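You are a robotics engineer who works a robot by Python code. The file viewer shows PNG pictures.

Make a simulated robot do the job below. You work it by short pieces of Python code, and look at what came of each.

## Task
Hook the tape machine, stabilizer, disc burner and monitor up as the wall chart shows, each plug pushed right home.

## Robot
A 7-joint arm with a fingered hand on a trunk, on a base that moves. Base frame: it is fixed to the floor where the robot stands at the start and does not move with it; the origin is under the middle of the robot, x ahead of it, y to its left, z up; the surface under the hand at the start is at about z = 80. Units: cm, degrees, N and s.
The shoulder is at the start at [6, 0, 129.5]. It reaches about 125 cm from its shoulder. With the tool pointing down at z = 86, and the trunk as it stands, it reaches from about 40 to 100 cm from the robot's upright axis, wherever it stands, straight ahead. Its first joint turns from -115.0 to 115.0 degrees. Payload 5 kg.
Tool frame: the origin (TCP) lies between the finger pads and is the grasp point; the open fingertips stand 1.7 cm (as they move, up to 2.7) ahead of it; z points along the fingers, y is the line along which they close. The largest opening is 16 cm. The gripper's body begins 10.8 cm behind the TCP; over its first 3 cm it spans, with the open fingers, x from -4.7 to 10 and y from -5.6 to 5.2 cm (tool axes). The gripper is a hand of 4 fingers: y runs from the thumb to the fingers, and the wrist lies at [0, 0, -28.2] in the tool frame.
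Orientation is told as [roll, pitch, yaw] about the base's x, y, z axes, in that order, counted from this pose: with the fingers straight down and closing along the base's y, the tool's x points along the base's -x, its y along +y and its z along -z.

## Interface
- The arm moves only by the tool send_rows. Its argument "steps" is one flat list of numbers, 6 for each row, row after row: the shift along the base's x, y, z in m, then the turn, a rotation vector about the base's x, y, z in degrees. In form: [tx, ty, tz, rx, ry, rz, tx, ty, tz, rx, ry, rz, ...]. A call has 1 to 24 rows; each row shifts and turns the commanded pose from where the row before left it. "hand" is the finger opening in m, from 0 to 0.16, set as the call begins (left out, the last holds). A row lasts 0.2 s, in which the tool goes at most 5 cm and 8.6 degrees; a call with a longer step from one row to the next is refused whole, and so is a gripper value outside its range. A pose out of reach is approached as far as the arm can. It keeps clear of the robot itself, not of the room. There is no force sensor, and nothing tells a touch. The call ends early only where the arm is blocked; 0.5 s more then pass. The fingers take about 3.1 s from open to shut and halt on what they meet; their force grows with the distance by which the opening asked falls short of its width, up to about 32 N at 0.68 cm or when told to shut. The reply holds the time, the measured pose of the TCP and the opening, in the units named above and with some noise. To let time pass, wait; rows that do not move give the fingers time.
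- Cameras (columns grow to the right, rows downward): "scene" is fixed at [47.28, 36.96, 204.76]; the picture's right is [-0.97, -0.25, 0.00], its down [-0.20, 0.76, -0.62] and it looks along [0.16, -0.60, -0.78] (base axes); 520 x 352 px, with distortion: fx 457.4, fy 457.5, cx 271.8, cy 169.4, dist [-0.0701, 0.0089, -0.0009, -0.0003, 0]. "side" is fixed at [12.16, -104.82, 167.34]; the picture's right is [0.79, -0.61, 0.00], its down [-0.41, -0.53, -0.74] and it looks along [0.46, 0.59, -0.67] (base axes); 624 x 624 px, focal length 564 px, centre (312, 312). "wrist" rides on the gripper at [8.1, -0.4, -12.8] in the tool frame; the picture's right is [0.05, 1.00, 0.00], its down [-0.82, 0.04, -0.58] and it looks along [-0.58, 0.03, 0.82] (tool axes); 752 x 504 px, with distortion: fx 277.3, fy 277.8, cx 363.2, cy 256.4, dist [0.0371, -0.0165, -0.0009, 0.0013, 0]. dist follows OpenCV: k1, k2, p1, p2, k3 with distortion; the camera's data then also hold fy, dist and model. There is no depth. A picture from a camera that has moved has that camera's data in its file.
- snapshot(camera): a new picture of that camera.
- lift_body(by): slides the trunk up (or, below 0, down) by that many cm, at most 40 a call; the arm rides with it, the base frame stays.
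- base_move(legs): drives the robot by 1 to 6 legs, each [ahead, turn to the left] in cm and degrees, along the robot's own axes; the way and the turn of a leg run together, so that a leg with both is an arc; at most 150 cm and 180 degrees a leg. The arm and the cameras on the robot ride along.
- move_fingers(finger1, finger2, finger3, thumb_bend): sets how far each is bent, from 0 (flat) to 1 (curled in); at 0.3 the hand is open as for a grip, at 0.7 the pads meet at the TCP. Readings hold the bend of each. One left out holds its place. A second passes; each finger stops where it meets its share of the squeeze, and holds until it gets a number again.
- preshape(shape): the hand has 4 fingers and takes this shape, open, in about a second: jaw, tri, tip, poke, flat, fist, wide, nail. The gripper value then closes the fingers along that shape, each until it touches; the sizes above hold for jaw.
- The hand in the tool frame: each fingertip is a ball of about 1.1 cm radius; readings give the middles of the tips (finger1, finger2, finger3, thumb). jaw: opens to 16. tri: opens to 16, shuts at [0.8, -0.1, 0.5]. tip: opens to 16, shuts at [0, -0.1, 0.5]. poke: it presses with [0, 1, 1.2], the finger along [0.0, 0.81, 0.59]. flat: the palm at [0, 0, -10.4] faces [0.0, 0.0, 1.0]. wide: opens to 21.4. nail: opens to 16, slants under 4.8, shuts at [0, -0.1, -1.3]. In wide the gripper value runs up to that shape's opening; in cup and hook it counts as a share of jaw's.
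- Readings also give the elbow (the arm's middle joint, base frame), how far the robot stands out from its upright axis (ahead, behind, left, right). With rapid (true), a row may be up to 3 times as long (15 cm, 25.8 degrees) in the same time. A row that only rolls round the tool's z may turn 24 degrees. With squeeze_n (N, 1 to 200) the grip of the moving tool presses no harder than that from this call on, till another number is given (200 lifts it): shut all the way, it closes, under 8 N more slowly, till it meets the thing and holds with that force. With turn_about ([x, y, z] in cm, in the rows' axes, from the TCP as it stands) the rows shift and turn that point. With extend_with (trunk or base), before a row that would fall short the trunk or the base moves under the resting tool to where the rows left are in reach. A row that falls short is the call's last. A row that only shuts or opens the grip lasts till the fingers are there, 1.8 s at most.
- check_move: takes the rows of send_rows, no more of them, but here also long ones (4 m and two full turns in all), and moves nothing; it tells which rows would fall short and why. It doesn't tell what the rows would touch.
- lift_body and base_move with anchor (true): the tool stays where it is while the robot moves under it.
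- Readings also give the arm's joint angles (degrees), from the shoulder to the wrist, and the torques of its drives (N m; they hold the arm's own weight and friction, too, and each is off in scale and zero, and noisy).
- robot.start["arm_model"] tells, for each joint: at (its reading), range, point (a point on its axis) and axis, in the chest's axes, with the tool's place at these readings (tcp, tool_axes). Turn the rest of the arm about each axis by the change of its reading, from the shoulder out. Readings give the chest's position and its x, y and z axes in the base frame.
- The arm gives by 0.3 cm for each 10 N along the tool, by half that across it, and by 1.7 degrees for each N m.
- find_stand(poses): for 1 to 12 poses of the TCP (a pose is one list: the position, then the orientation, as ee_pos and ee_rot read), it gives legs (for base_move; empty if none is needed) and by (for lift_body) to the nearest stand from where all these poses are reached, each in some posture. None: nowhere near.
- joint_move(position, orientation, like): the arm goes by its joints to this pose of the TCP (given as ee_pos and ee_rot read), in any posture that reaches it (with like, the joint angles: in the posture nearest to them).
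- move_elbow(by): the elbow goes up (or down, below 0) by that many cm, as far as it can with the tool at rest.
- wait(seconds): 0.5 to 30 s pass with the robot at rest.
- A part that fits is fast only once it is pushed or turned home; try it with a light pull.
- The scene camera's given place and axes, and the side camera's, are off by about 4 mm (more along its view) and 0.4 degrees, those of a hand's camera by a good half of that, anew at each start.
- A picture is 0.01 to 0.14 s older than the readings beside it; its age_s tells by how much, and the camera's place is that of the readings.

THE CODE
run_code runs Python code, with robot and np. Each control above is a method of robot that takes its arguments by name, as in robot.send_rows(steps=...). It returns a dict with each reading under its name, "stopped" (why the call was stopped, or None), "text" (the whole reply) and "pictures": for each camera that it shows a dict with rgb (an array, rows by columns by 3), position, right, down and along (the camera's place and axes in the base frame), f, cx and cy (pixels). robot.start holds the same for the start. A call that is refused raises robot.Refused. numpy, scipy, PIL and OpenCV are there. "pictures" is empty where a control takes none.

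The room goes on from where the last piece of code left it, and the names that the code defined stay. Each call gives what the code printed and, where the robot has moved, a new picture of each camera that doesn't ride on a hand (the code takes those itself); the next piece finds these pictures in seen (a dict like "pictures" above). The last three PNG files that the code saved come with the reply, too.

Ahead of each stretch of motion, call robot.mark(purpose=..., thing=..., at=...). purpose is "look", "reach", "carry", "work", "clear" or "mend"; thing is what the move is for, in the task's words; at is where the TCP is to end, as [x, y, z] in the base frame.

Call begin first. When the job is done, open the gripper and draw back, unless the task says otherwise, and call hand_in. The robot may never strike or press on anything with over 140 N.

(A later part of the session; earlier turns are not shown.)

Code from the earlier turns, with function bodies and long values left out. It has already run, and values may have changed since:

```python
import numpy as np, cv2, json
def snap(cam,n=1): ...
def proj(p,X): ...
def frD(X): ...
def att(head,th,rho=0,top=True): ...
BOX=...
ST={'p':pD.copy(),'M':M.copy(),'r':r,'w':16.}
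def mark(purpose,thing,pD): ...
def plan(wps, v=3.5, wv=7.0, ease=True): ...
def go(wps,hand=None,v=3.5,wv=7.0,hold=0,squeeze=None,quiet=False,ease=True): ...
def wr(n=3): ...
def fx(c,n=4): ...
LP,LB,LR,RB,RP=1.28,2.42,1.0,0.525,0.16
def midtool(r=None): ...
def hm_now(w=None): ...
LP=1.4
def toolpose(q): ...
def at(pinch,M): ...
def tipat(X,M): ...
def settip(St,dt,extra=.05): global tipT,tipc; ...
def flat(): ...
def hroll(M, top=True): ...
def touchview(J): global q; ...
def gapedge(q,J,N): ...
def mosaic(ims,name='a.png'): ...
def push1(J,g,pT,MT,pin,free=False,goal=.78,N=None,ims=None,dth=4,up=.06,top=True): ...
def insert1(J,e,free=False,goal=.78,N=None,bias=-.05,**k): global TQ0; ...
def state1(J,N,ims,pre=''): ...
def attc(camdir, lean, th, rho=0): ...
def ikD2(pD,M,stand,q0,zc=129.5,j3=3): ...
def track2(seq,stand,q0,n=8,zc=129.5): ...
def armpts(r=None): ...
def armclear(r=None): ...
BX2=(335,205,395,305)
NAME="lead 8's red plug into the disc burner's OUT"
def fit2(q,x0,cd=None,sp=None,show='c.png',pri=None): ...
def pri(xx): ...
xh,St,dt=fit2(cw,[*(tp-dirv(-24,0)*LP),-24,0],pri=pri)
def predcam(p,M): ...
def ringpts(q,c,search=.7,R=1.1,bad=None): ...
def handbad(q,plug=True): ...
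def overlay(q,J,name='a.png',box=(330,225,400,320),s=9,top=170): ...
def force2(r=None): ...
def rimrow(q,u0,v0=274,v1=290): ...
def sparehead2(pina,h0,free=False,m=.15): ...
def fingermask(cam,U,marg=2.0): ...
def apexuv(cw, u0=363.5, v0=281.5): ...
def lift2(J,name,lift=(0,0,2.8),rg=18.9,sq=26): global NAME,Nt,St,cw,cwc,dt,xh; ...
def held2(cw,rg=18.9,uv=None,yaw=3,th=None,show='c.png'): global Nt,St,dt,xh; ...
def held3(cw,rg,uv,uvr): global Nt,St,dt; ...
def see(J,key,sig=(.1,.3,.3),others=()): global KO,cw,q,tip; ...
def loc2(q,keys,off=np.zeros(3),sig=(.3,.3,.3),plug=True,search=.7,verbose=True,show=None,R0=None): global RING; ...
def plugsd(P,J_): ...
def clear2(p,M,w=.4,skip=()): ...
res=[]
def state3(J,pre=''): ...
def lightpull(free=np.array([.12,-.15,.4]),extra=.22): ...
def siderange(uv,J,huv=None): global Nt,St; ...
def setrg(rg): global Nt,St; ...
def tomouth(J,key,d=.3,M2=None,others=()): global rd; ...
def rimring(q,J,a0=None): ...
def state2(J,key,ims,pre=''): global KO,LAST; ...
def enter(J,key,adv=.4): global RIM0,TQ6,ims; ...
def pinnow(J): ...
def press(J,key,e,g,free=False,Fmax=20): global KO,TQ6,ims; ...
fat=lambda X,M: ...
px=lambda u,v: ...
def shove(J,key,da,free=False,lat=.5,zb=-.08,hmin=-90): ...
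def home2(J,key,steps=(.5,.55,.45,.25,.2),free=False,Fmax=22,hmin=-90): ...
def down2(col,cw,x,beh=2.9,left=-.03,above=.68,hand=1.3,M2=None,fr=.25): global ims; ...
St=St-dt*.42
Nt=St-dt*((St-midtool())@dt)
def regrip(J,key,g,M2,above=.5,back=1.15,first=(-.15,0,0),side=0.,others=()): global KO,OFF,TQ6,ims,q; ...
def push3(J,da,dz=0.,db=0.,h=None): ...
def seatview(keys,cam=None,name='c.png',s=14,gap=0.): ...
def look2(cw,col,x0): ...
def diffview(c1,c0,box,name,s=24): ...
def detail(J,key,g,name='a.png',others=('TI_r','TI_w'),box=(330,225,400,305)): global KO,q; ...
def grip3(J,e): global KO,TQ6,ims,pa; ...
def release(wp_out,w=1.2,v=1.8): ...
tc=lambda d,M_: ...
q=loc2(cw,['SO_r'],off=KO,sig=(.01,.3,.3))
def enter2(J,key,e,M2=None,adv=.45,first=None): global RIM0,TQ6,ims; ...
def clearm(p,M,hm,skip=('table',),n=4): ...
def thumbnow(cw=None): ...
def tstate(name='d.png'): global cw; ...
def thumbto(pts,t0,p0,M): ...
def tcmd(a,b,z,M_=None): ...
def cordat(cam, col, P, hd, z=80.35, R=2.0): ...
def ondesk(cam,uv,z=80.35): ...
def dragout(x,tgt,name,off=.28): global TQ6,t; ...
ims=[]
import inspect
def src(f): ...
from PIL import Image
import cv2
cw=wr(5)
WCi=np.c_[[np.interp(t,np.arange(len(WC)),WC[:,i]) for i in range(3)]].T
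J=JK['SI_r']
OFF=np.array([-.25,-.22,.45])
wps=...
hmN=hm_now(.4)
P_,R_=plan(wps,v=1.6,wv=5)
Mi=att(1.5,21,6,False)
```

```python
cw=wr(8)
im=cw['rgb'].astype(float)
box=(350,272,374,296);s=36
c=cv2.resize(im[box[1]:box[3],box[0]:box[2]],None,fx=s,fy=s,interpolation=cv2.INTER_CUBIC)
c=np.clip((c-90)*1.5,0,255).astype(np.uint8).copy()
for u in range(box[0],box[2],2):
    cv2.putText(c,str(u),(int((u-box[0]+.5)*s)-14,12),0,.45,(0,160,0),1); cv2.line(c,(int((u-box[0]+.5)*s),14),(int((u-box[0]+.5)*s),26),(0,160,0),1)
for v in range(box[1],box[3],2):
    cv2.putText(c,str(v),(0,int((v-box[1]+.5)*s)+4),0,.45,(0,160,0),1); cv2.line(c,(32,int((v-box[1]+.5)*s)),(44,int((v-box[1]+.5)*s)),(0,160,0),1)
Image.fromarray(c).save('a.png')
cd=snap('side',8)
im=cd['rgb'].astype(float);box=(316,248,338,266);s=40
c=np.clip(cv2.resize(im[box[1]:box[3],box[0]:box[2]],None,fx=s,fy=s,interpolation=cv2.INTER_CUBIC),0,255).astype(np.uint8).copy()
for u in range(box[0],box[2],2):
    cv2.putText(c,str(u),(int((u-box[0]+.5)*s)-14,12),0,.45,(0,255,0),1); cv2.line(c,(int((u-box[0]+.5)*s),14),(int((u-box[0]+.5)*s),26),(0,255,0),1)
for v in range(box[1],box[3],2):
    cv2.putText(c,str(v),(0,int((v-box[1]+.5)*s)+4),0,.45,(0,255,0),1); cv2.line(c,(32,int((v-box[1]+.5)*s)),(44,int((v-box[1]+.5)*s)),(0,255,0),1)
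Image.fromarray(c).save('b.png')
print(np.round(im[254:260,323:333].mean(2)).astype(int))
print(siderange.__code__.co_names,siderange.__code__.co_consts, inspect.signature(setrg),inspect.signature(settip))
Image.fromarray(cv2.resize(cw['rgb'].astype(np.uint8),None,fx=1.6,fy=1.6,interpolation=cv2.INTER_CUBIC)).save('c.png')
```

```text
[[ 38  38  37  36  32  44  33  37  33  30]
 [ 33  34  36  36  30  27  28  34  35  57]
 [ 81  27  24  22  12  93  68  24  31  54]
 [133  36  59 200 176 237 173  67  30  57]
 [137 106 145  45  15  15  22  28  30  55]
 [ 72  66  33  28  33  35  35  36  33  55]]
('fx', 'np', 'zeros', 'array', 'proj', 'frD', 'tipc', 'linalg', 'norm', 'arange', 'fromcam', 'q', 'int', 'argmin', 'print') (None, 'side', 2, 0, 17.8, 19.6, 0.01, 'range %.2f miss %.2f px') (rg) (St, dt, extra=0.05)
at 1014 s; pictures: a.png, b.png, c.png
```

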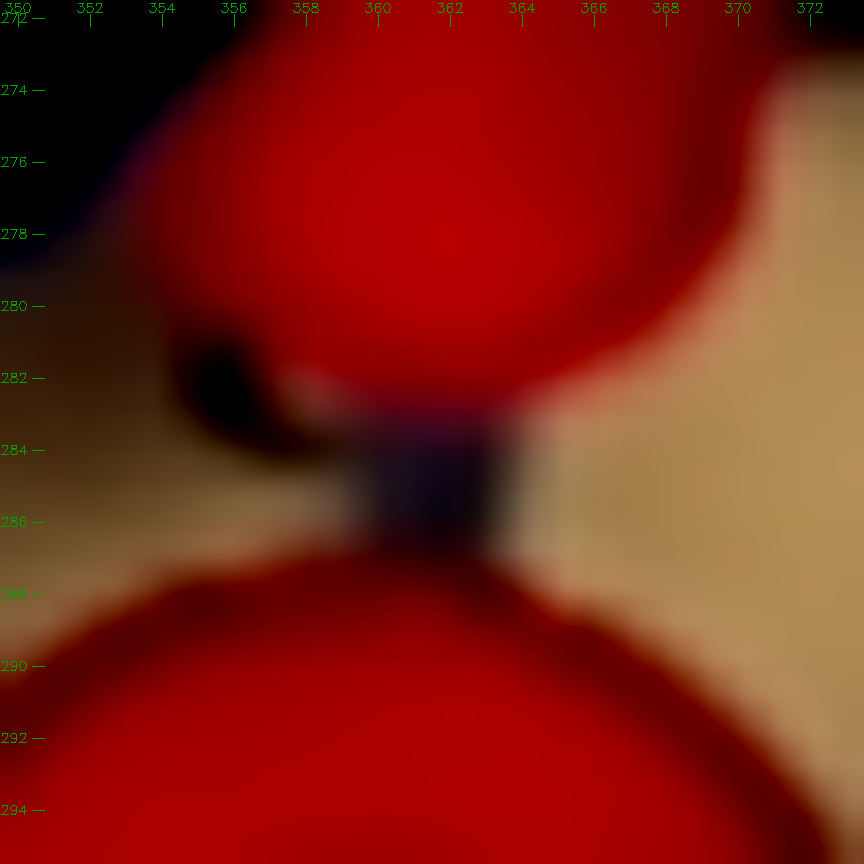

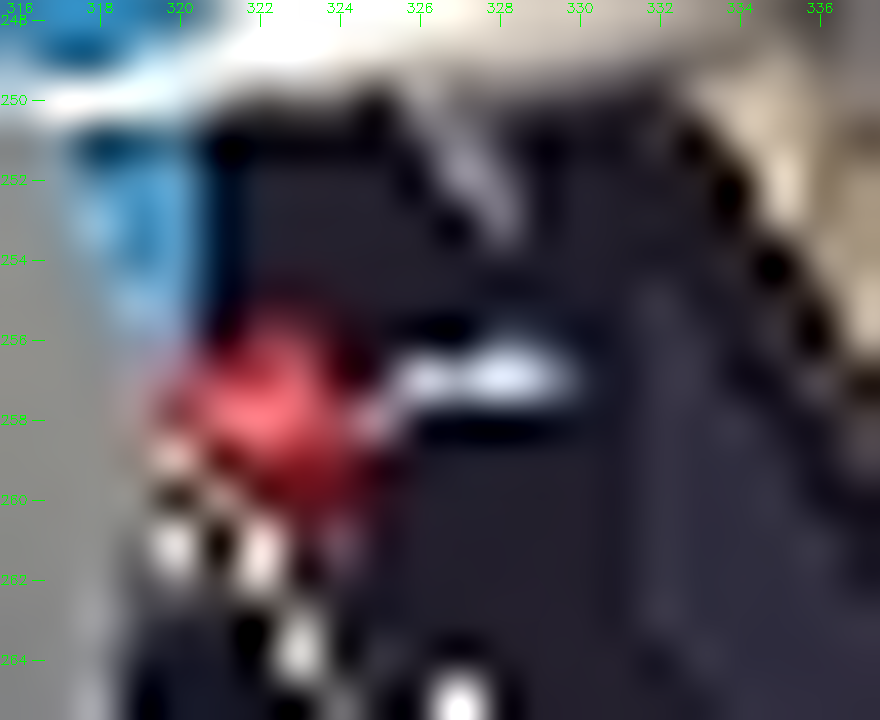

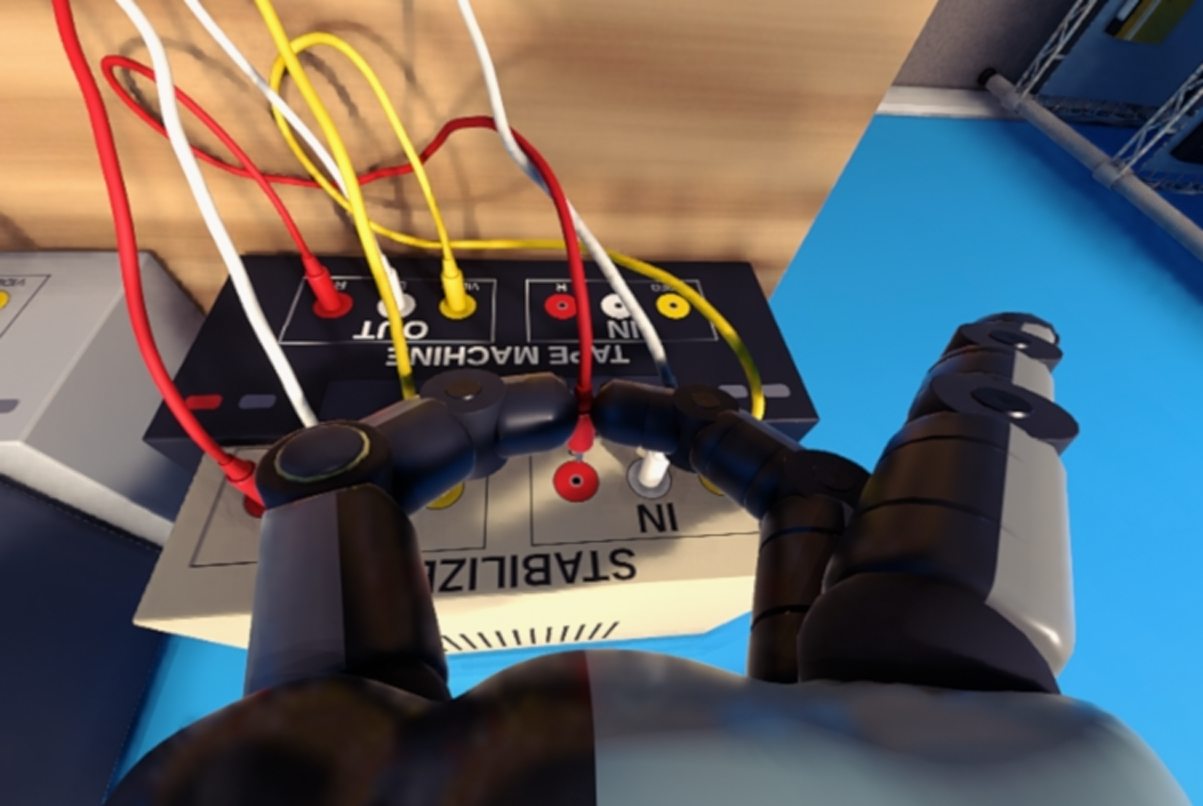

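```python
held3(cw,18.9,(361.3,287.1),(364.7,242.2))
for uv in [(329.7,256.9),(329.5,257.1),(329.9,256.7)]:
    print(siderange(np.array(uv),J))
g=im=cw['rgb'].astype(float)
print(np.round(im[282:293,357:366,2]).astype(int))
see(J,'SI_r',sig=(.3,.3,.3),others=('TI_r',))
```

```text
tip range 18.90 [[361.21 288.33]]
behind 3.21 above 0.94 side 0.09 theq 17.6 yaw 0.2
range 18.86 miss 0.73 px
18.860000000000166
range 18.81 miss 0.96 px
18.81000000000016
range 18.90 miss 0.49 px
18.900000000000173
[[ 83 103  97  90  86  85  84  88 102]
 [ 72 102 106 103 106 106 104 118 140]
 [ 74  80  97 104 108 106 103 126 146]
 [119 120 117 108 108 103 103 132 146]
 [129 126 118 103 101  97 104 139 147]
 [105  91  90  87  92  91 101 134 149]
 [ 57  52  57  67  81  76  64  86 126]
 [ 31  31  35  44  55  53  45  48  64]
 [ 30  31  32  35  36  37  37  33  32]
 [ 31  31  32  33  33  34  34  34  34]
 [ 31  32  33  33  34  34  34  34  34]]
rings [('SI_r', 63, 1.099, 144), ('TI_r', 55, 1.08, 111)] off [-0.39 -0.02 -0.14] rms 0.35
to hole [ 2.88  0.12 -0.47]
side px per cm z [ 0.18 -3.86]
at 1014 s; pictures: a.png, b.png
```

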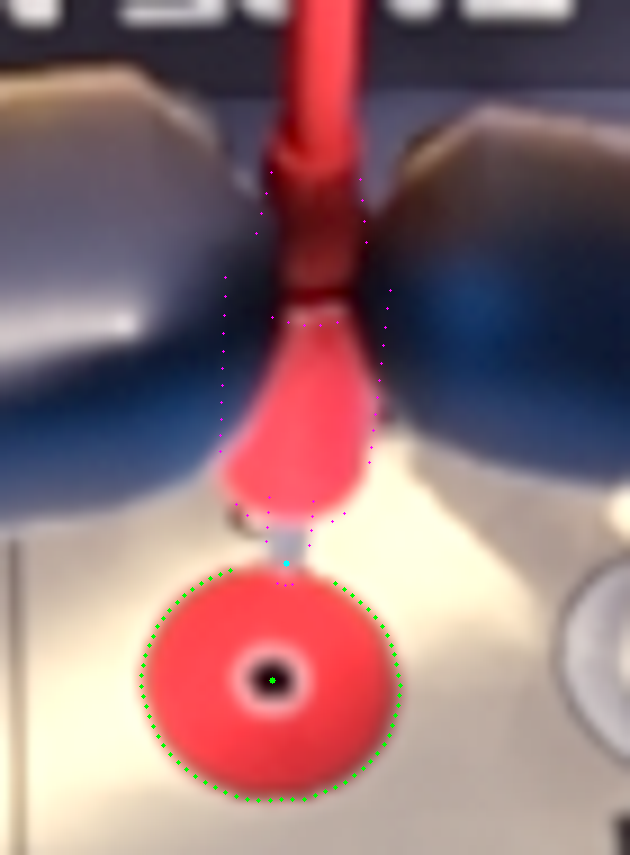

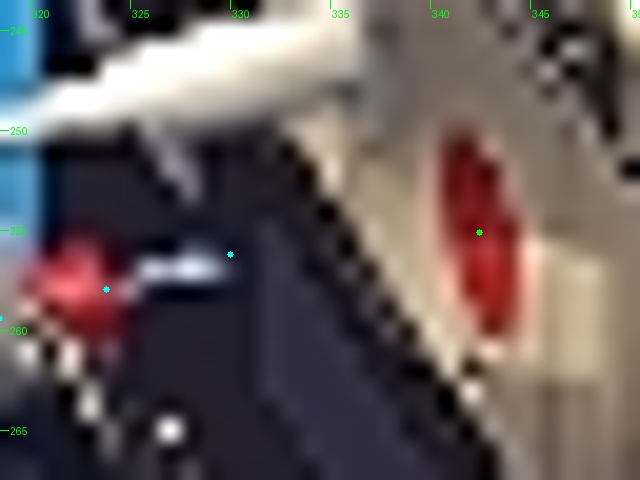

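```python
held3(cw,18.9,(361.3,286.1),(364.7,242.4))
for uv in [(329.7,256.9),(329.5,257.1),(329.9,256.7)]:
    siderange(np.array(uv),J)
print(St,dt,midtool())
```

```text
tip range 18.90 [[361.21 287.29]]
behind 3.19 above 0.90 side 0.09 theq 18.8 yaw 0.2
range 18.88 miss 0.44 px
range 18.84 miss 0.68 px
range 18.93 miss 0.21 px
[-2.69 -0.1   0.61] [-0.95  0.    0.32] [ 0.04 -0.2  -1.27]
at 1014 s; pictures: none, as the robot has not moved
```

```python
held3(cw,18.8,(361.3,286.1),(364.7,242.4))
cd0=cd
e=tomouth(J,'SI_r',d=.45,M2=att(1,19.2,6,False),others=('TI_r',))
print(e)
```

```text
tip range 18.80 [[361.21 287.29]]
behind 3.11 above 0.83 side 0.08 theq 19.0 yaw 0.2
rings [('SI_r', 49, 1.119, 89), ('TI_r', 45, 1.051, 109)] off [-0.29 -0.1  -0.17] rms 0.59
to hole [ 0.34  0.08 -0.11]
side px per cm z [ 0.18 -3.86]
None
at 1015 s; pictures: scene, side, a.png, b.png
```

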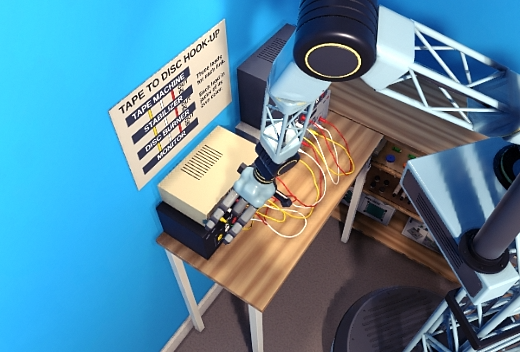

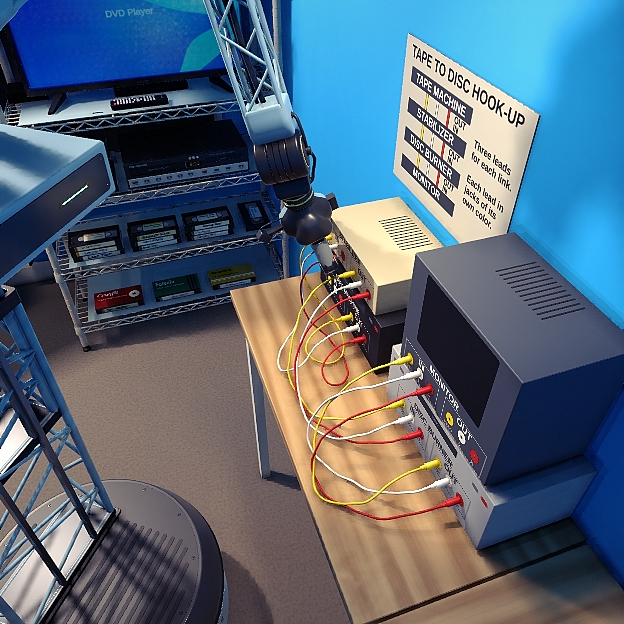

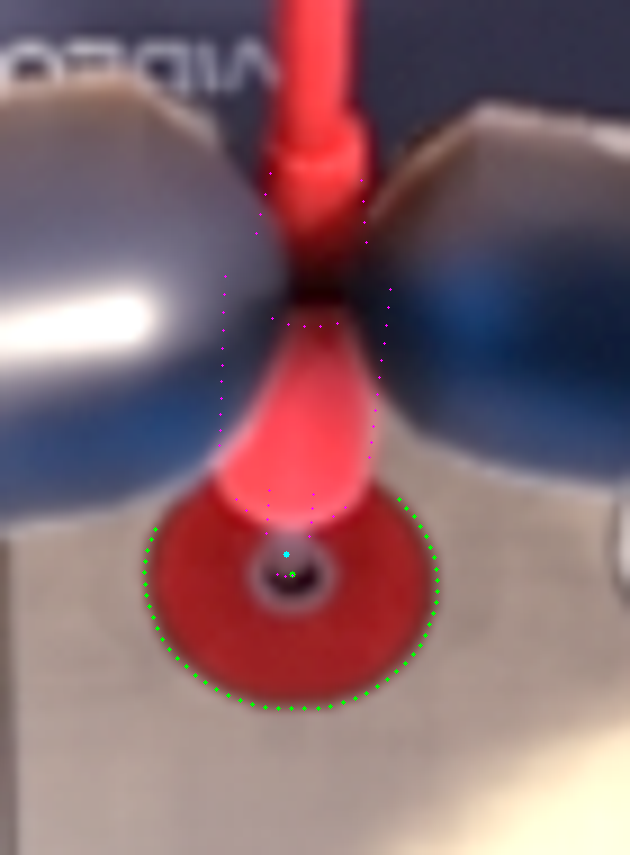

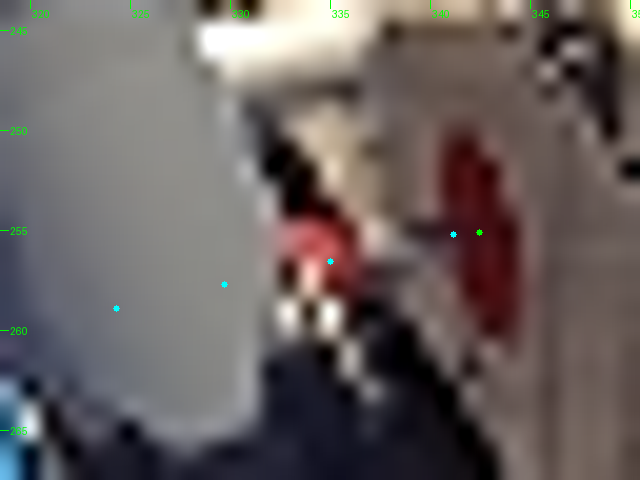

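```python
import dis,io,contextlib
s_=io.StringIO()
with contextlib.redirect_stdout(s_): dis.dis(enter2)
print(' '.join(l.split(None,1)[-1].replace('  ','')[-40:] for l in s_.getvalue().splitlines() if l.strip())[:3800])
cw=wr(8)
im=cw['rgb'].astype(float)
box=(350,276,374,300);s=36
c=cv2.resize(im[box[1]:box[3],box[0]:box[2]],None,fx=s,fy=s,interpolation=cv2.INTER_CUBIC)
c=np.clip(c*2.0,0,255).astype(np.uint8).copy()
for u in range(box[0],box[2],2):
    cv2.putText(c,str(u),(int((u-box[0]+.5)*s)-14,12),0,.45,(0,255,0),1); cv2.line(c,(int((u-box[0]+.5)*s),14),(int((u-box[0]+.5)*s),26),(0,255,0),1)
for v in range(box[1],box[3],2):
    cv2.putText(c,str(v),(0,int((v-box[1]+.5)*s)+4),0,.45,(0,255,0),1); cv2.line(c,(32,int((v-box[1]+.5)*s)),(44,int((v-box[1]+.5)*s)),(0,255,0),1)
Image.fromarray(c).save('a.png')
print(np.round(im[281:294,357:367,2]).astype(int))
cd=snap('side',8)
diffview(cd,cd0,(328,246,350,264),'b.png',s=30)
```

```text
RESUME 0 LOAD_GLOBAL1 (rimring + NULL) 2 (q) 0 (J) 2 1 (0) BINARY_SUBSCR 2 (RIM0) 0 3 (ims) 8 (np) 11 (array + NULL|self) 12 (ST) 2 ('r') BINARY_SUBSCR 3 ('joint torques') BINARY_SUBSCR 1 0 (None) 4 (6) BINARY_SLICE 7 (TQ6) 12 (ST) 5 ('M') BINARY_SUBSCR 99 (M, M2) 2 (to L1) 6 (M) 1 (to L2) LOAD_FAST3 (M2) STORE_FAST 3 (M2) 16 (tipT) 18 (dt) 6 (0.16) 5 (*) 10 (-) 7 (cT) LOAD_GLOBAL 12 (ST) 7 ('p') BINARY_SUBSCR 103 (M, cT) 4 (@) 0 (+) 55 (M2, cT) 4 (@) 10 (-) 2 (e) 0 (+) 133 (p1, first) 48 (to L3) 8 (np) 11 (array + NULL|self) 21 (max + NULL) 8 (0.12) 23 (min + NULL) 2 (e) 1 (0) BINARY_SUBSCR 9 (0.25) 2 2 UNARY_NEGATIVE 1 (0) 10 (0.0) 3 1 1 (to L4) LOAD_FAST5 (first) STORE_FAST 5 (first) LOAD_GLOBAL 25 (go + NULL) 133 (p1, first) 0 (+) 3 (M2) 2 131 (p1, M2) 2 132 (p1, adv) 1 (0) 1 (0) 3 0 (+) 3 (M2) 2 3 11 (0.2) 12 (1.5) 13 (True) 14 (('v',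 'wv', 'quiet')) 4 POP_TOP 27 (state2 + NULL) 1 (J, key) 6 (ims) 15 ('in') 4 9 (r) 29 (mosaic + NULL) 6 (ims) 1 POP_TOP 9 (r) RETURN_VALUE
[[40 46 48 48 49 49 49 51 54 53]
 [20 37 52 58 60 62 62 62 60 46]
 [ 6 17 32 50 63 69 65 48 31 19]
 [ 8 13 26 42 55 59 54 35 16  9]
 [10 17 30 41 51 53 50 40 27 15]
 [13 25 33 38 44 46 45 38 38 25]
 [19 34 32 32 38 40 35 26 35 33]
 [24 40 26 21 29 29 19 10 26 38]
 [23 40 28 11 10 10  4  6 24 37]
 [18 36 39 23 11  7 10 20 31 31]
 [12 25 39 35 29 27 29 35 34 23]
 [ 9 15 24 30 34 35 34 31 23 13]
 [ 9 11 12 16 20 20 19 17 13  9]]
at 1015 s; pictures: a.png, b.png
```

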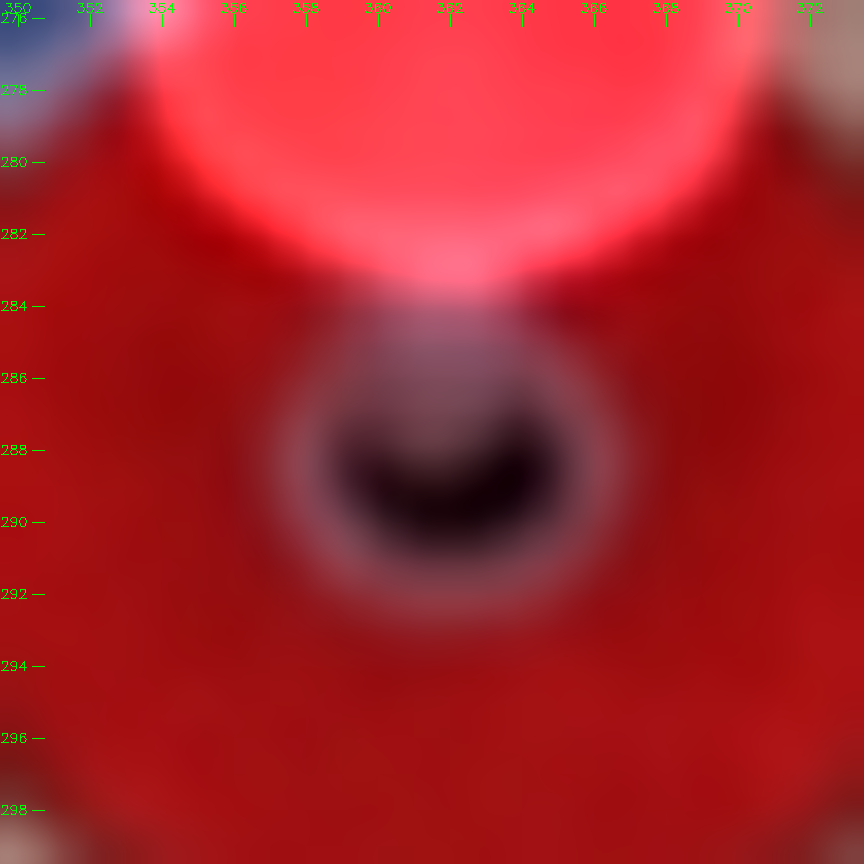

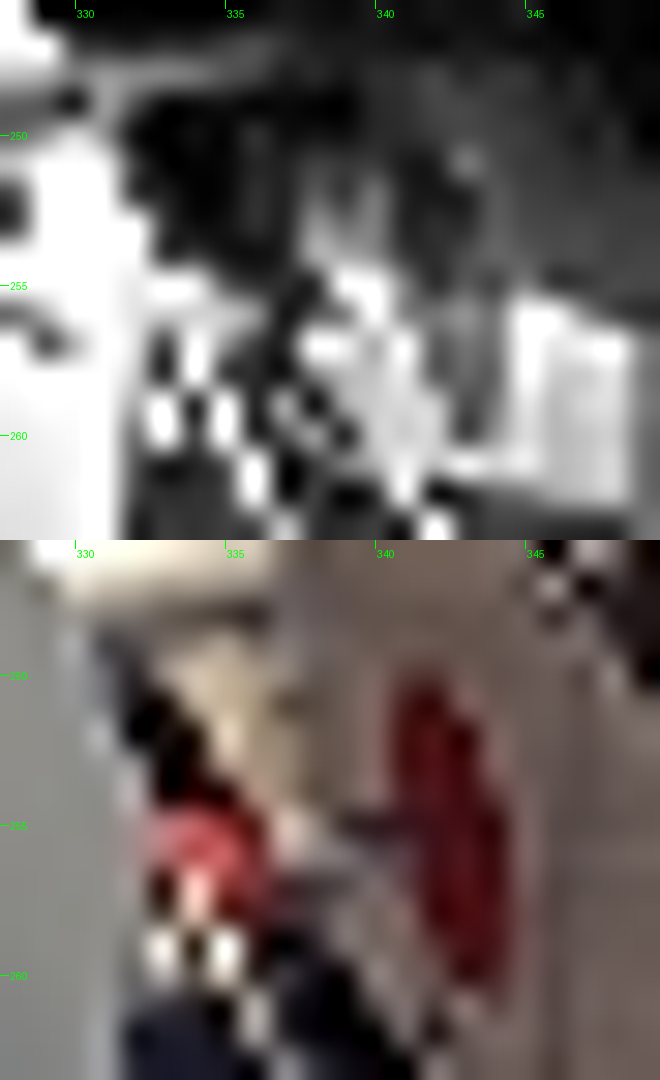

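```python
r=enter2(J,'SI_r',np.array([.34,.06,-.11]),first=np.array([-.17,0,0]),adv=.5)
detail(J,'SI_r',.9,name='c.png',others=('TI_r',))
```

```text
in F [ 2.2 -1.1  2.3] t7 0.10 pinch [-4.05 -0.32  0.81] nail [-0.14 -0.01] sep 2.56 slip 0.8px gap vis 1.32 kin 0.95 (45 35) [39]
rings [('SI_r', 39, 1.126, 68), ('TI_r', 46, 1.1, 109)] off [-0.25 -0.09 -0.1 ] rms 1.03
pinch [-4.01 -0.36  0.8 ] [ 0.85 19.12  6.24]
at 1017 s; pictures: scene, side, a.png, c.png, b.png
```

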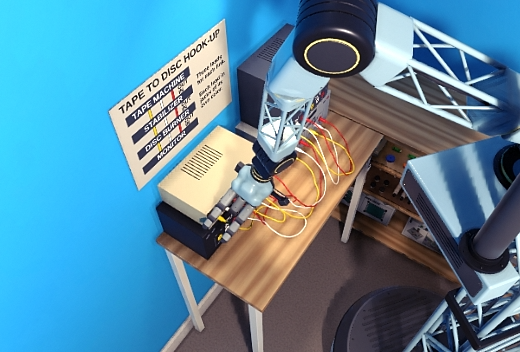

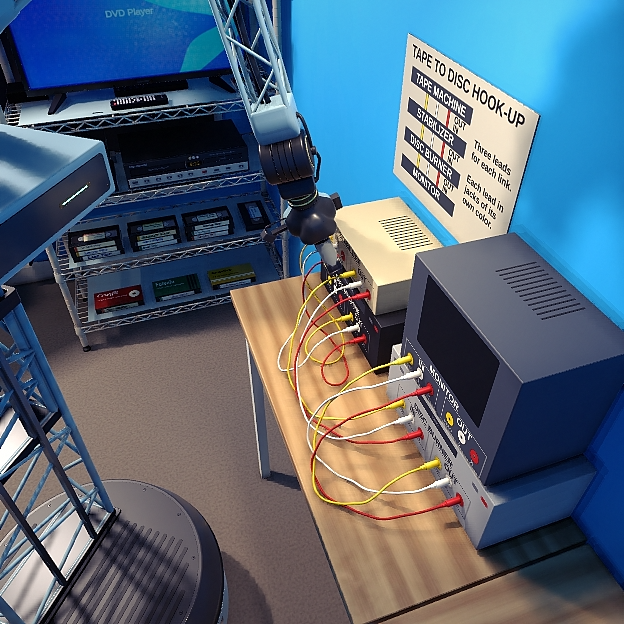

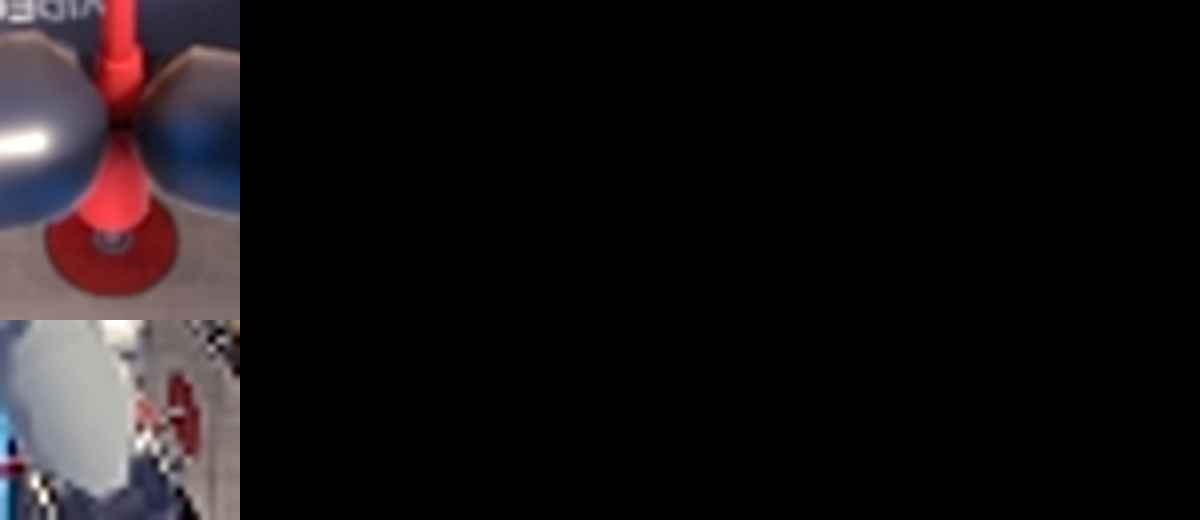

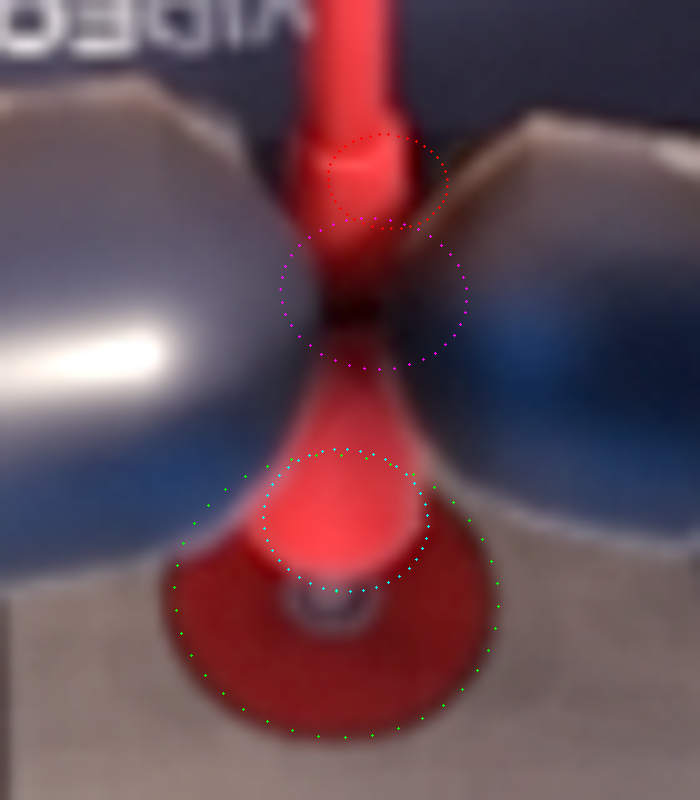

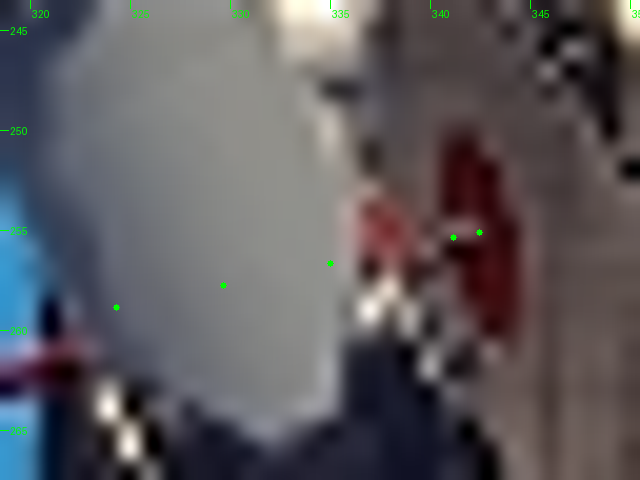

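```python
M2=att(2.5,19.2,6,False);M=ST['M']
Nn=midtool()
p1=ST['p']+M@Nn-M2@Nn+np.array([.48,.08,.1])
go([(p1,M2)],v=.2,wv=1.2,quiet=True)
r=state2(J,'SI_r',ims,'push')
robot.send_rows(steps=[0.]*6,hand=0.,squeeze_n=30);flat()
r=state2(J,'SI_r',ims,'squeezed');mosaic(ims)
print(clear2(*toolpose(r[0]),skip=('SI_r',)))
```

```text
push F [3.3 0.8 2.4] t7 0.09 pinch [-3.61 -0.28  0.85] nail [-0.11  0.03] sep 2.56 slip 4.0px gap vis 1.29 kin 0.50 (40 44) [35]
bend [0.0, 0.74, 0.0, 0.86]
squeezed F [3.8 2.1 2.9] t7 -0.13 pinch [-3.48 -0.24  0.79] nail [-0.11  0.04] sep 2.61 slip 4.4px gap vis 1.22 kin 0.46 (40 39) [30]
[('f3/stab', 0.45), ('f2/SI_w', 0.57), ('thumb/SO_y', 1.37), ('thumb/stab', 2.25)]
at 1020 s; pictures: scene, side, a.png
```

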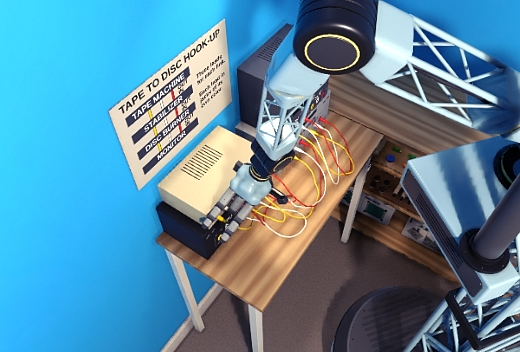

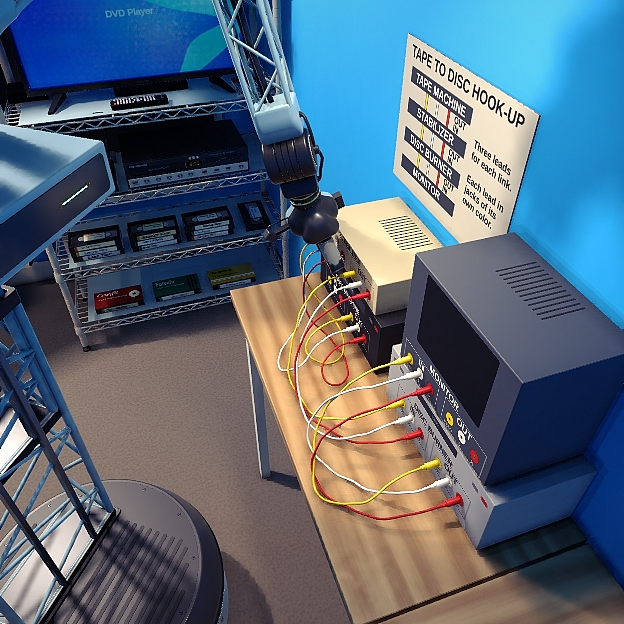

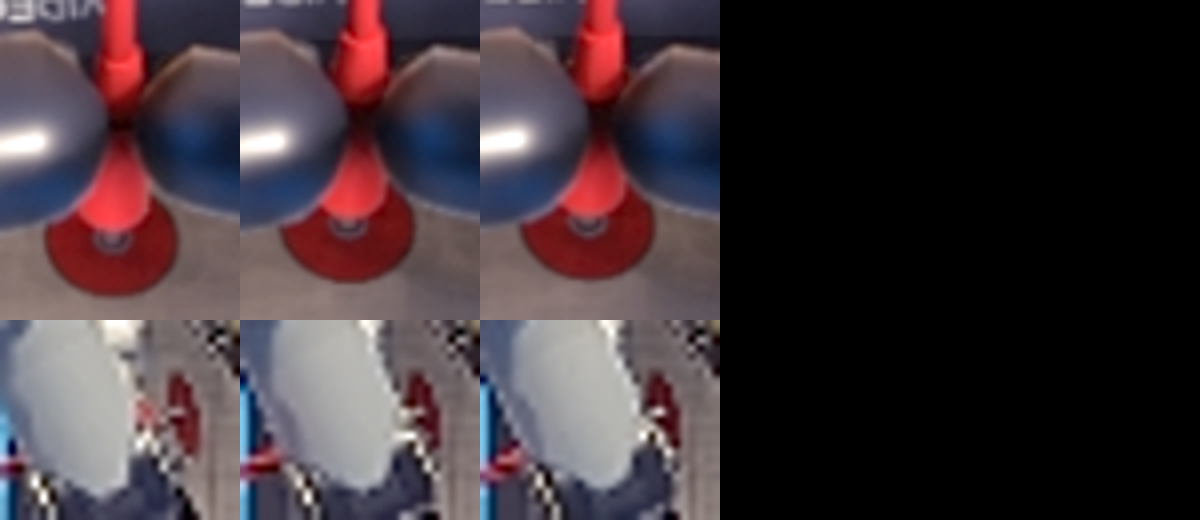

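```python
detail(J,'SI_r',1.1,name='c.png',others=('TI_r',),box=(330,215,400,305))
print(ST['r']['fingertips'],force2())
cd=snap('side',8)
im=cd['rgb'].astype(float);box=(316,244,350,268);s=28
c=np.clip(1.5*cv2.resize(im[box[1]:box[3],box[0]:box[2]],None,fx=s,fy=s,interpolation=cv2.INTER_CUBIC),0,255).astype(np.uint8).copy()
Image.fromarray(c).save('a.png')
```

```text
rings [('SI_r', 30, 1.11, 59), ('TI_r', 49, 1.074, 94)] off [-0.31 -0.07 -0.18] rms 0.31
pinch [-3.5  -0.25  0.79] [ 1.95 19.12  5.93]
[[2.94, 12.65, -1.54], [-0.02, 1.13, -1.09], [-2.97, 12.61, -1.58], [-0.01, -1.48, -1.26]] [3.8 2.1 2.9]
at 1020 s; pictures: c.png, b.png, a.png
```

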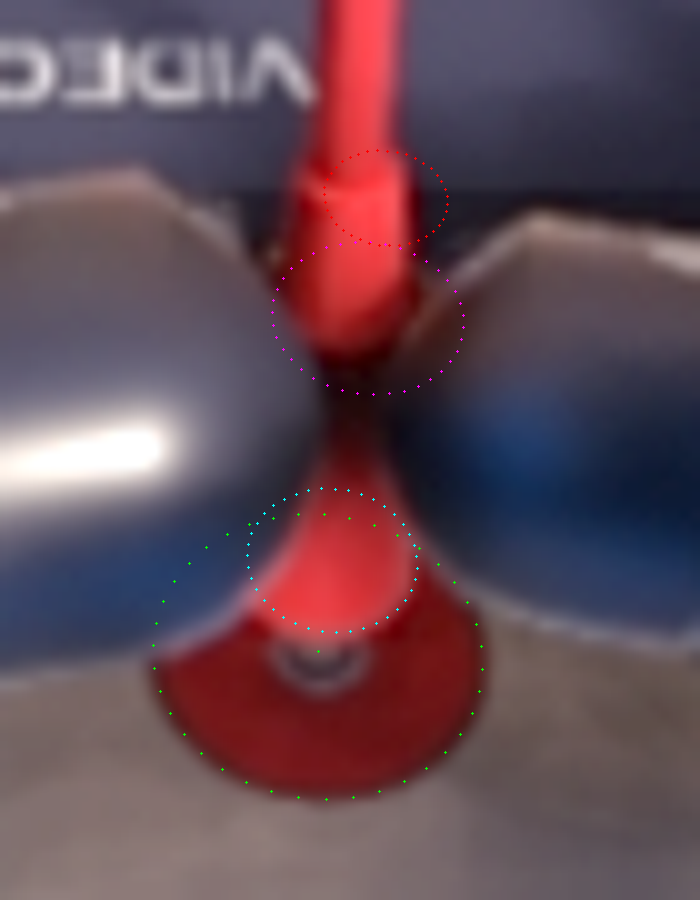

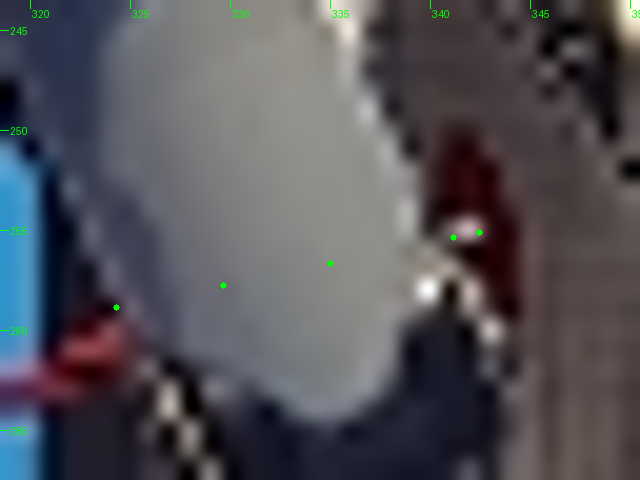

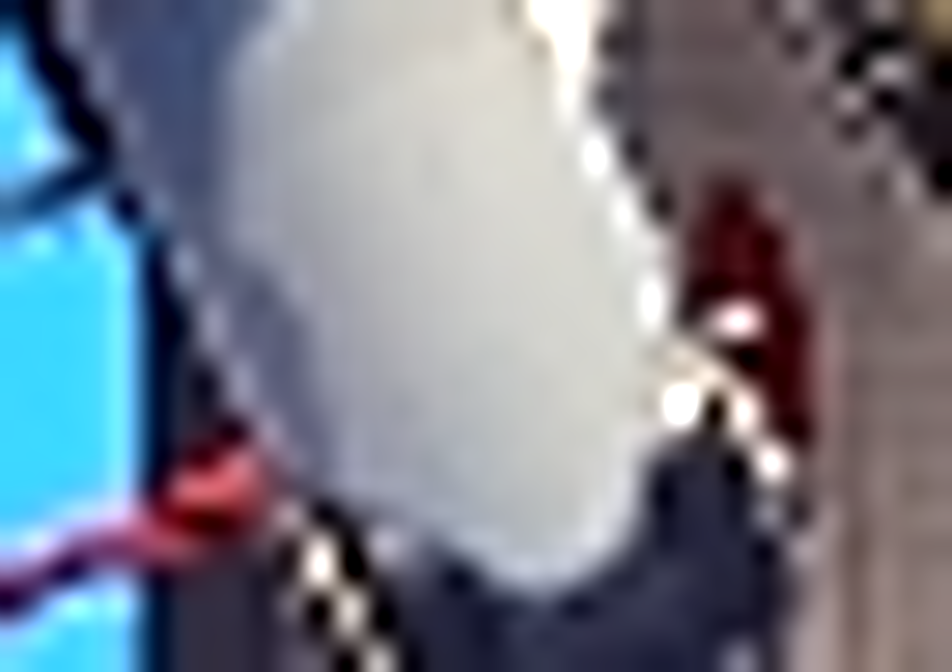

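```python
from scipy.optimize import least_squares
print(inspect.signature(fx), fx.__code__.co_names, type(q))
cdf=fx(snap('side',6),'side') if len(inspect.signature(fx).parameters)>1 else None
print(proj(cdf,frD(J)), proj(q,frD(J)))
def plugpts(v):
    g,ph,ps=v
    d=np.array([np.cos(np.radians(ph))*np.cos(np.radians(ps)),np.cos(np.radians(ph))*np.sin(np.radians(ps)),np.sin(np.radians(ph))])
    S=J-g*d; up=np.array([0,0,1.])-d*d[2]; up/=np.linalg.norm(up)
    return S,d,up
def res(v,ws=1):
    S,d,up=plugpts(v)
    R=S-(LB+LR)*d
    a=np.ravel(proj(q,frD(R)))-[364.8,230.7]
    b=np.ravel(proj(q,frD(S+RB*up)))[1]-279.0
    c=np.ravel(proj(cdf,frD(R)))-[321.8,261.3]
    return np.r_[a/.5,b/.4,ws*c/.6]
for ws in [1,0.001]:
    o=least_squares(res,[1,5,0],args=(ws,)); print(np.round(o.x,2),np.round(res(o.x),1))
    S,d,up=plugpts(o.x)
    pT,MT=toolpose(q); m=pT+MT@midtool(); nl=pT+MT@Nt
    for nm,P in [('tips',m),('nail',nl)]:
        r_=P-S; print(nm,'behind %.2f above %.2f side %.2f'%(-r_@d,r_@up,r_@np.cross(up,d)))
print(Nt)
```

```text
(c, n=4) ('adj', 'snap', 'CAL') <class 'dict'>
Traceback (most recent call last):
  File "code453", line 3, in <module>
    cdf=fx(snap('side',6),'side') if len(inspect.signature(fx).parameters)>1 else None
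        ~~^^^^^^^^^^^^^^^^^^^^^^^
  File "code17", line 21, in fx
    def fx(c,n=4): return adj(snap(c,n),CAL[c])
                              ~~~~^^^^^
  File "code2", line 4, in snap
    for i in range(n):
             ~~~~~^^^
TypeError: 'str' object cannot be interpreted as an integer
at 1020 s; pictures: none, as the robot has not moved
```

```python
cdf=fx('side',6)
print(proj(cdf,frD(J)), proj(q,frD(J)))
def plugpts(v):
    g,ph,ps=v
    d=np.array([np.cos(np.radians(ph))*np.cos(np.radians(ps)),np.cos(np.radians(ph))*np.sin(np.radians(ps)),np.sin(np.radians(ph))])
    S=J-g*d; up=np.array([0,0,1.])-d*d[2]; up/=np.linalg.norm(up)
    return S,d,up
def fitin(Rw,fv,Rs=None):
    def res(v,ws=1):
        S,d,up=plugpts(v)
        R=S-(LB+LR)*d
        a=np.ravel(proj(q,frD(R)))-np.array(Rw)
        b=np.ravel(proj(q,frD(S+RB*up)))[1]-fv
        c=np.ravel(proj(cdf,frD(R)))-np.array(Rs if Rs is not None else (0,0))
        return np.r_[a/.5,b/.4,ws*c/.6]
    for ws in ([1,0] if Rs is not None else [0]):
        o=least_squares(res,[1,5,0],args=(ws,)); print('gap,pitch,yaw',np.round(o.x,2),np.round(res(o.x,1 if Rs is not None else 0),1))
        S,d,up=plugpts(o.x)
        pT,MT=toolpose(q); m=pT+MT@midtool(); nl=pT+MT@Nt
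        for nm,P in [('tips',m),('nail',nl)]:
            r_=P-S; print('  ',nm,'behind %.2f above %.2f side %.2f'%(-r_@d,r_@up,r_@np.cross(up,d)))
fitin((364.8,230.7),279.0,(321.8,261.3))
print(Nt)
```

```text
[[342.47 255.08]] [[361.33 279.64]]
gap,pitch,yaw [0.81 6.74 1.21] [ 0.2  0.6 -1.8  3.6 -0.4]
   tips behind 2.58 above 1.19 side -0.17
   nail behind 2.75 above 0.46 side -0.04
gap,pitch,yaw [0.68 9.12 0.96] [0.  0.  0.  4.7 0.3]
   tips behind 2.66 above 1.33 side -0.19
   nail behind 2.86 above 0.61 side -0.05
[ 0.31 -0.12 -0.49]
at 1020 s; pictures: none, as the robot has not moved
```

```python
go([(ST['p']+np.array([0.02,.06,.42]),ST['M'])],v=.15,quiet=True)
r=state2(J,'SI_r',ims,'raised');mosaic(ims)
detail(J,'SI_r',.85,name='c.png',others=('TI_r',),box=(330,215,400,305))
```

```text
raised F [3.2 0.6 5.5] t7 -0.12 pinch [-3.33 -0.26  1.05] nail [-0.12  0.3 ] sep 2.61 slip 5.6px gap vis 0.67 kin 0.31 (13 27) [20]
rings [('SI_r', 20, 1.088, 49), ('TI_r', 47, 1.102, 107)] off [-0.32 -0.06 -0.2 ] rms 0.94
pinch [-3.36 -0.3   1.04] [ 1.98 18.97  6.04]
at 1021 s; pictures: scene, side, a.png, c.png, b.png
```

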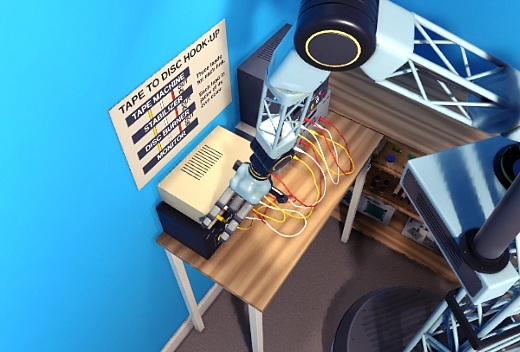

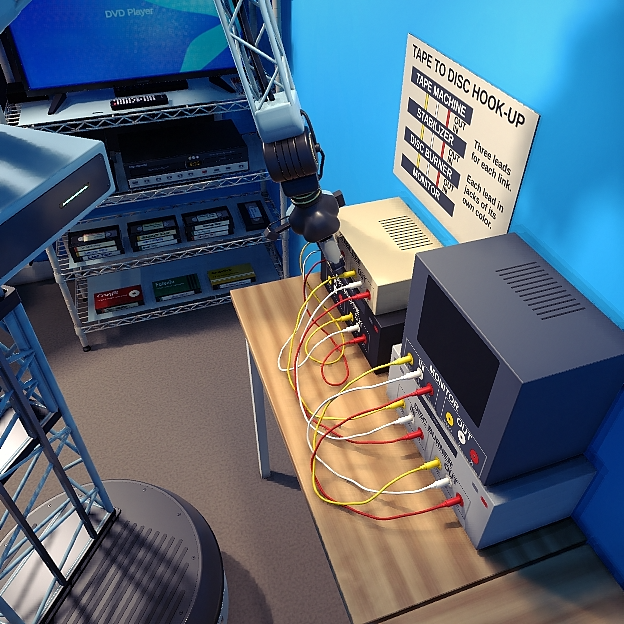

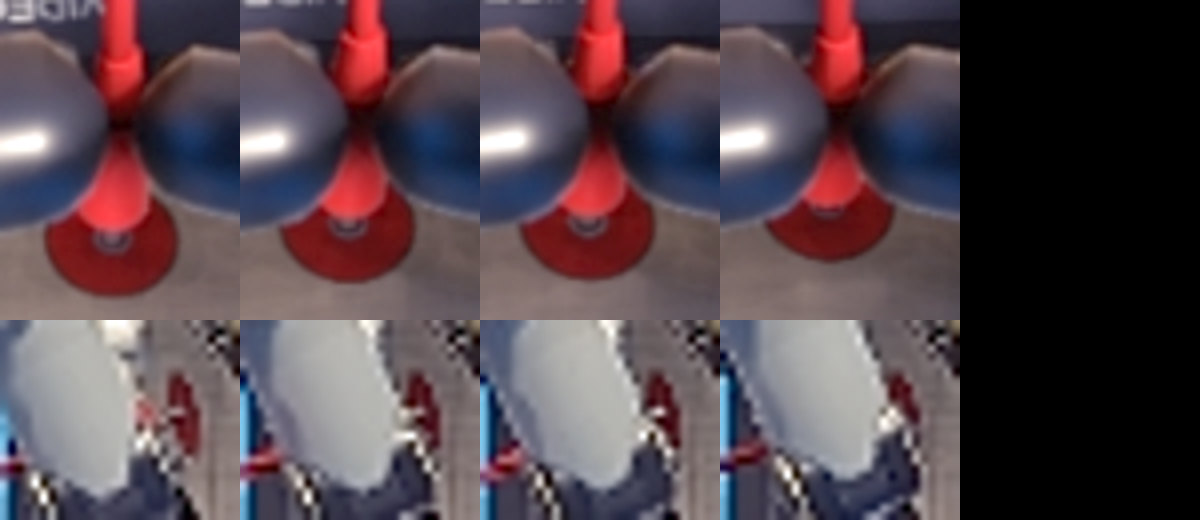

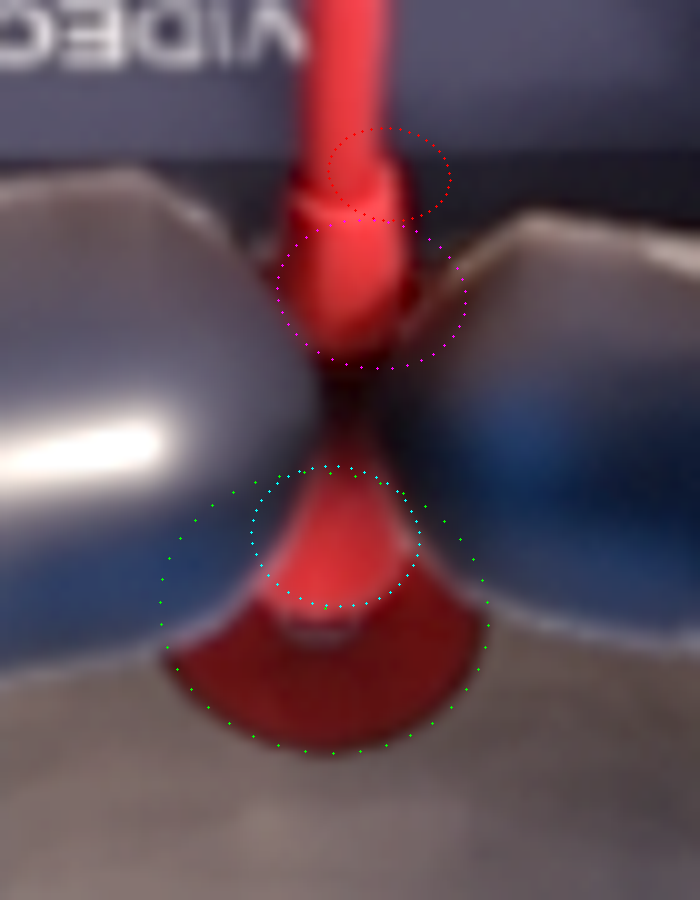

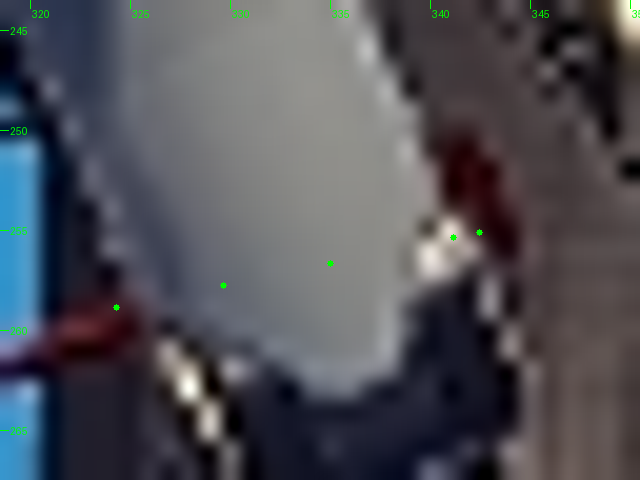

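```python
cdf=fx('side',6)
fitin((364.3,232.2),276.4,(322.5,259.9))
pT,MT=toolpose(q)
print(clear2(pT,MT,skip=('SI_r',)))
for h in [2,4,6,8,10]:
  for th in [19,24,30]:
    M2=att(h,th,6,False); p=pT+MT@Nt-M2@Nt+np.array([.7,0,0]); print(h,th,clear2(p,M2,skip=('SI_r',))[:3])
```

```text
gap,pitch,yaw [0.75 0.83 2.71] [ 0.2  0.3 -1.4  3.1 -0.4]
   tips behind 2.61 above 1.09 side -0.14
   nail behind 2.70 above 0.34 side -0.00
gap,pitch,yaw [0.64 2.33 2.59] [ 0.  -0.  -0.   3.8  0.1]
   tips behind 2.68 above 1.18 side -0.15
   nail behind 2.80 above 0.43 side -0.01
[('f3/stab', 0.32), ('f2/SI_w', 0.8), ('thumb/SO_y', 1.47), ('thumb/stab', 2.13)]
2 19 [('f3/stab', -0.31), ('f2/SI_w', 0.61), ('thumb/SO_y', 1.26)]
2 24 [('f3/stab', -0.08), ('f2/SI_w', 0.64), ('thumb/SO_y', 1.28)]
2 30 [('f3/stab', 0.26), ('f2/SI_w', 0.67), ('thumb/SO_y', 1.3)]
4 19 [('f3/stab', 0.07), ('f2/SI_w', 0.65), ('thumb/SO_y', 1.24)]
4 24 [('f3/stab', 0.32), ('f2/SI_w', 0.68), ('thumb/SO_y', 1.24)]
4 30 [('f3/stab', 0.65), ('f2/SI_w', 0.71), ('thumb/SO_y', 1.25)]
6 19 [('f3/stab', 0.46), ('f2/SI_w', 0.69), ('thumb/SO_y', 1.21)]
6 24 [('f3/stab', 0.71), ('f2/SI_w', 0.73), ('thumb/SO_y', 1.2)]
6 30 [('f2/SI_w', 0.73), ('f3/stab', 1.04), ('thumb/SO_y', 1.19)]
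8 19 [('f2/SI_w', 0.73), ('f3/stab', 0.85), ('thumb/stab', 1.1)]
8 24 [('f2/SI_w', 0.76), ('f3/stab', 1.1), ('thumb/SO_y', 1.16)]
8 30 [('f2/SI_w', 0.76), ('thumb/SO_y', 1.14), ('thumb/stab', 1.43)]
10 19 [('f2/SI_w', 0.78), ('thumb/stab', 0.97), ('thumb/SO_y', 1.19)]
10 24 [('f2/SI_w', 0.79), ('thumb/stab', 1.12), ('thumb/SO_y', 1.14)]
10 30 [('f2/SI_w', 0.78), ('thumb/SO_y', 1.1), ('thumb/stab', 1.3)]
at 1021 s; pictures: none, as the robot has not moved
```

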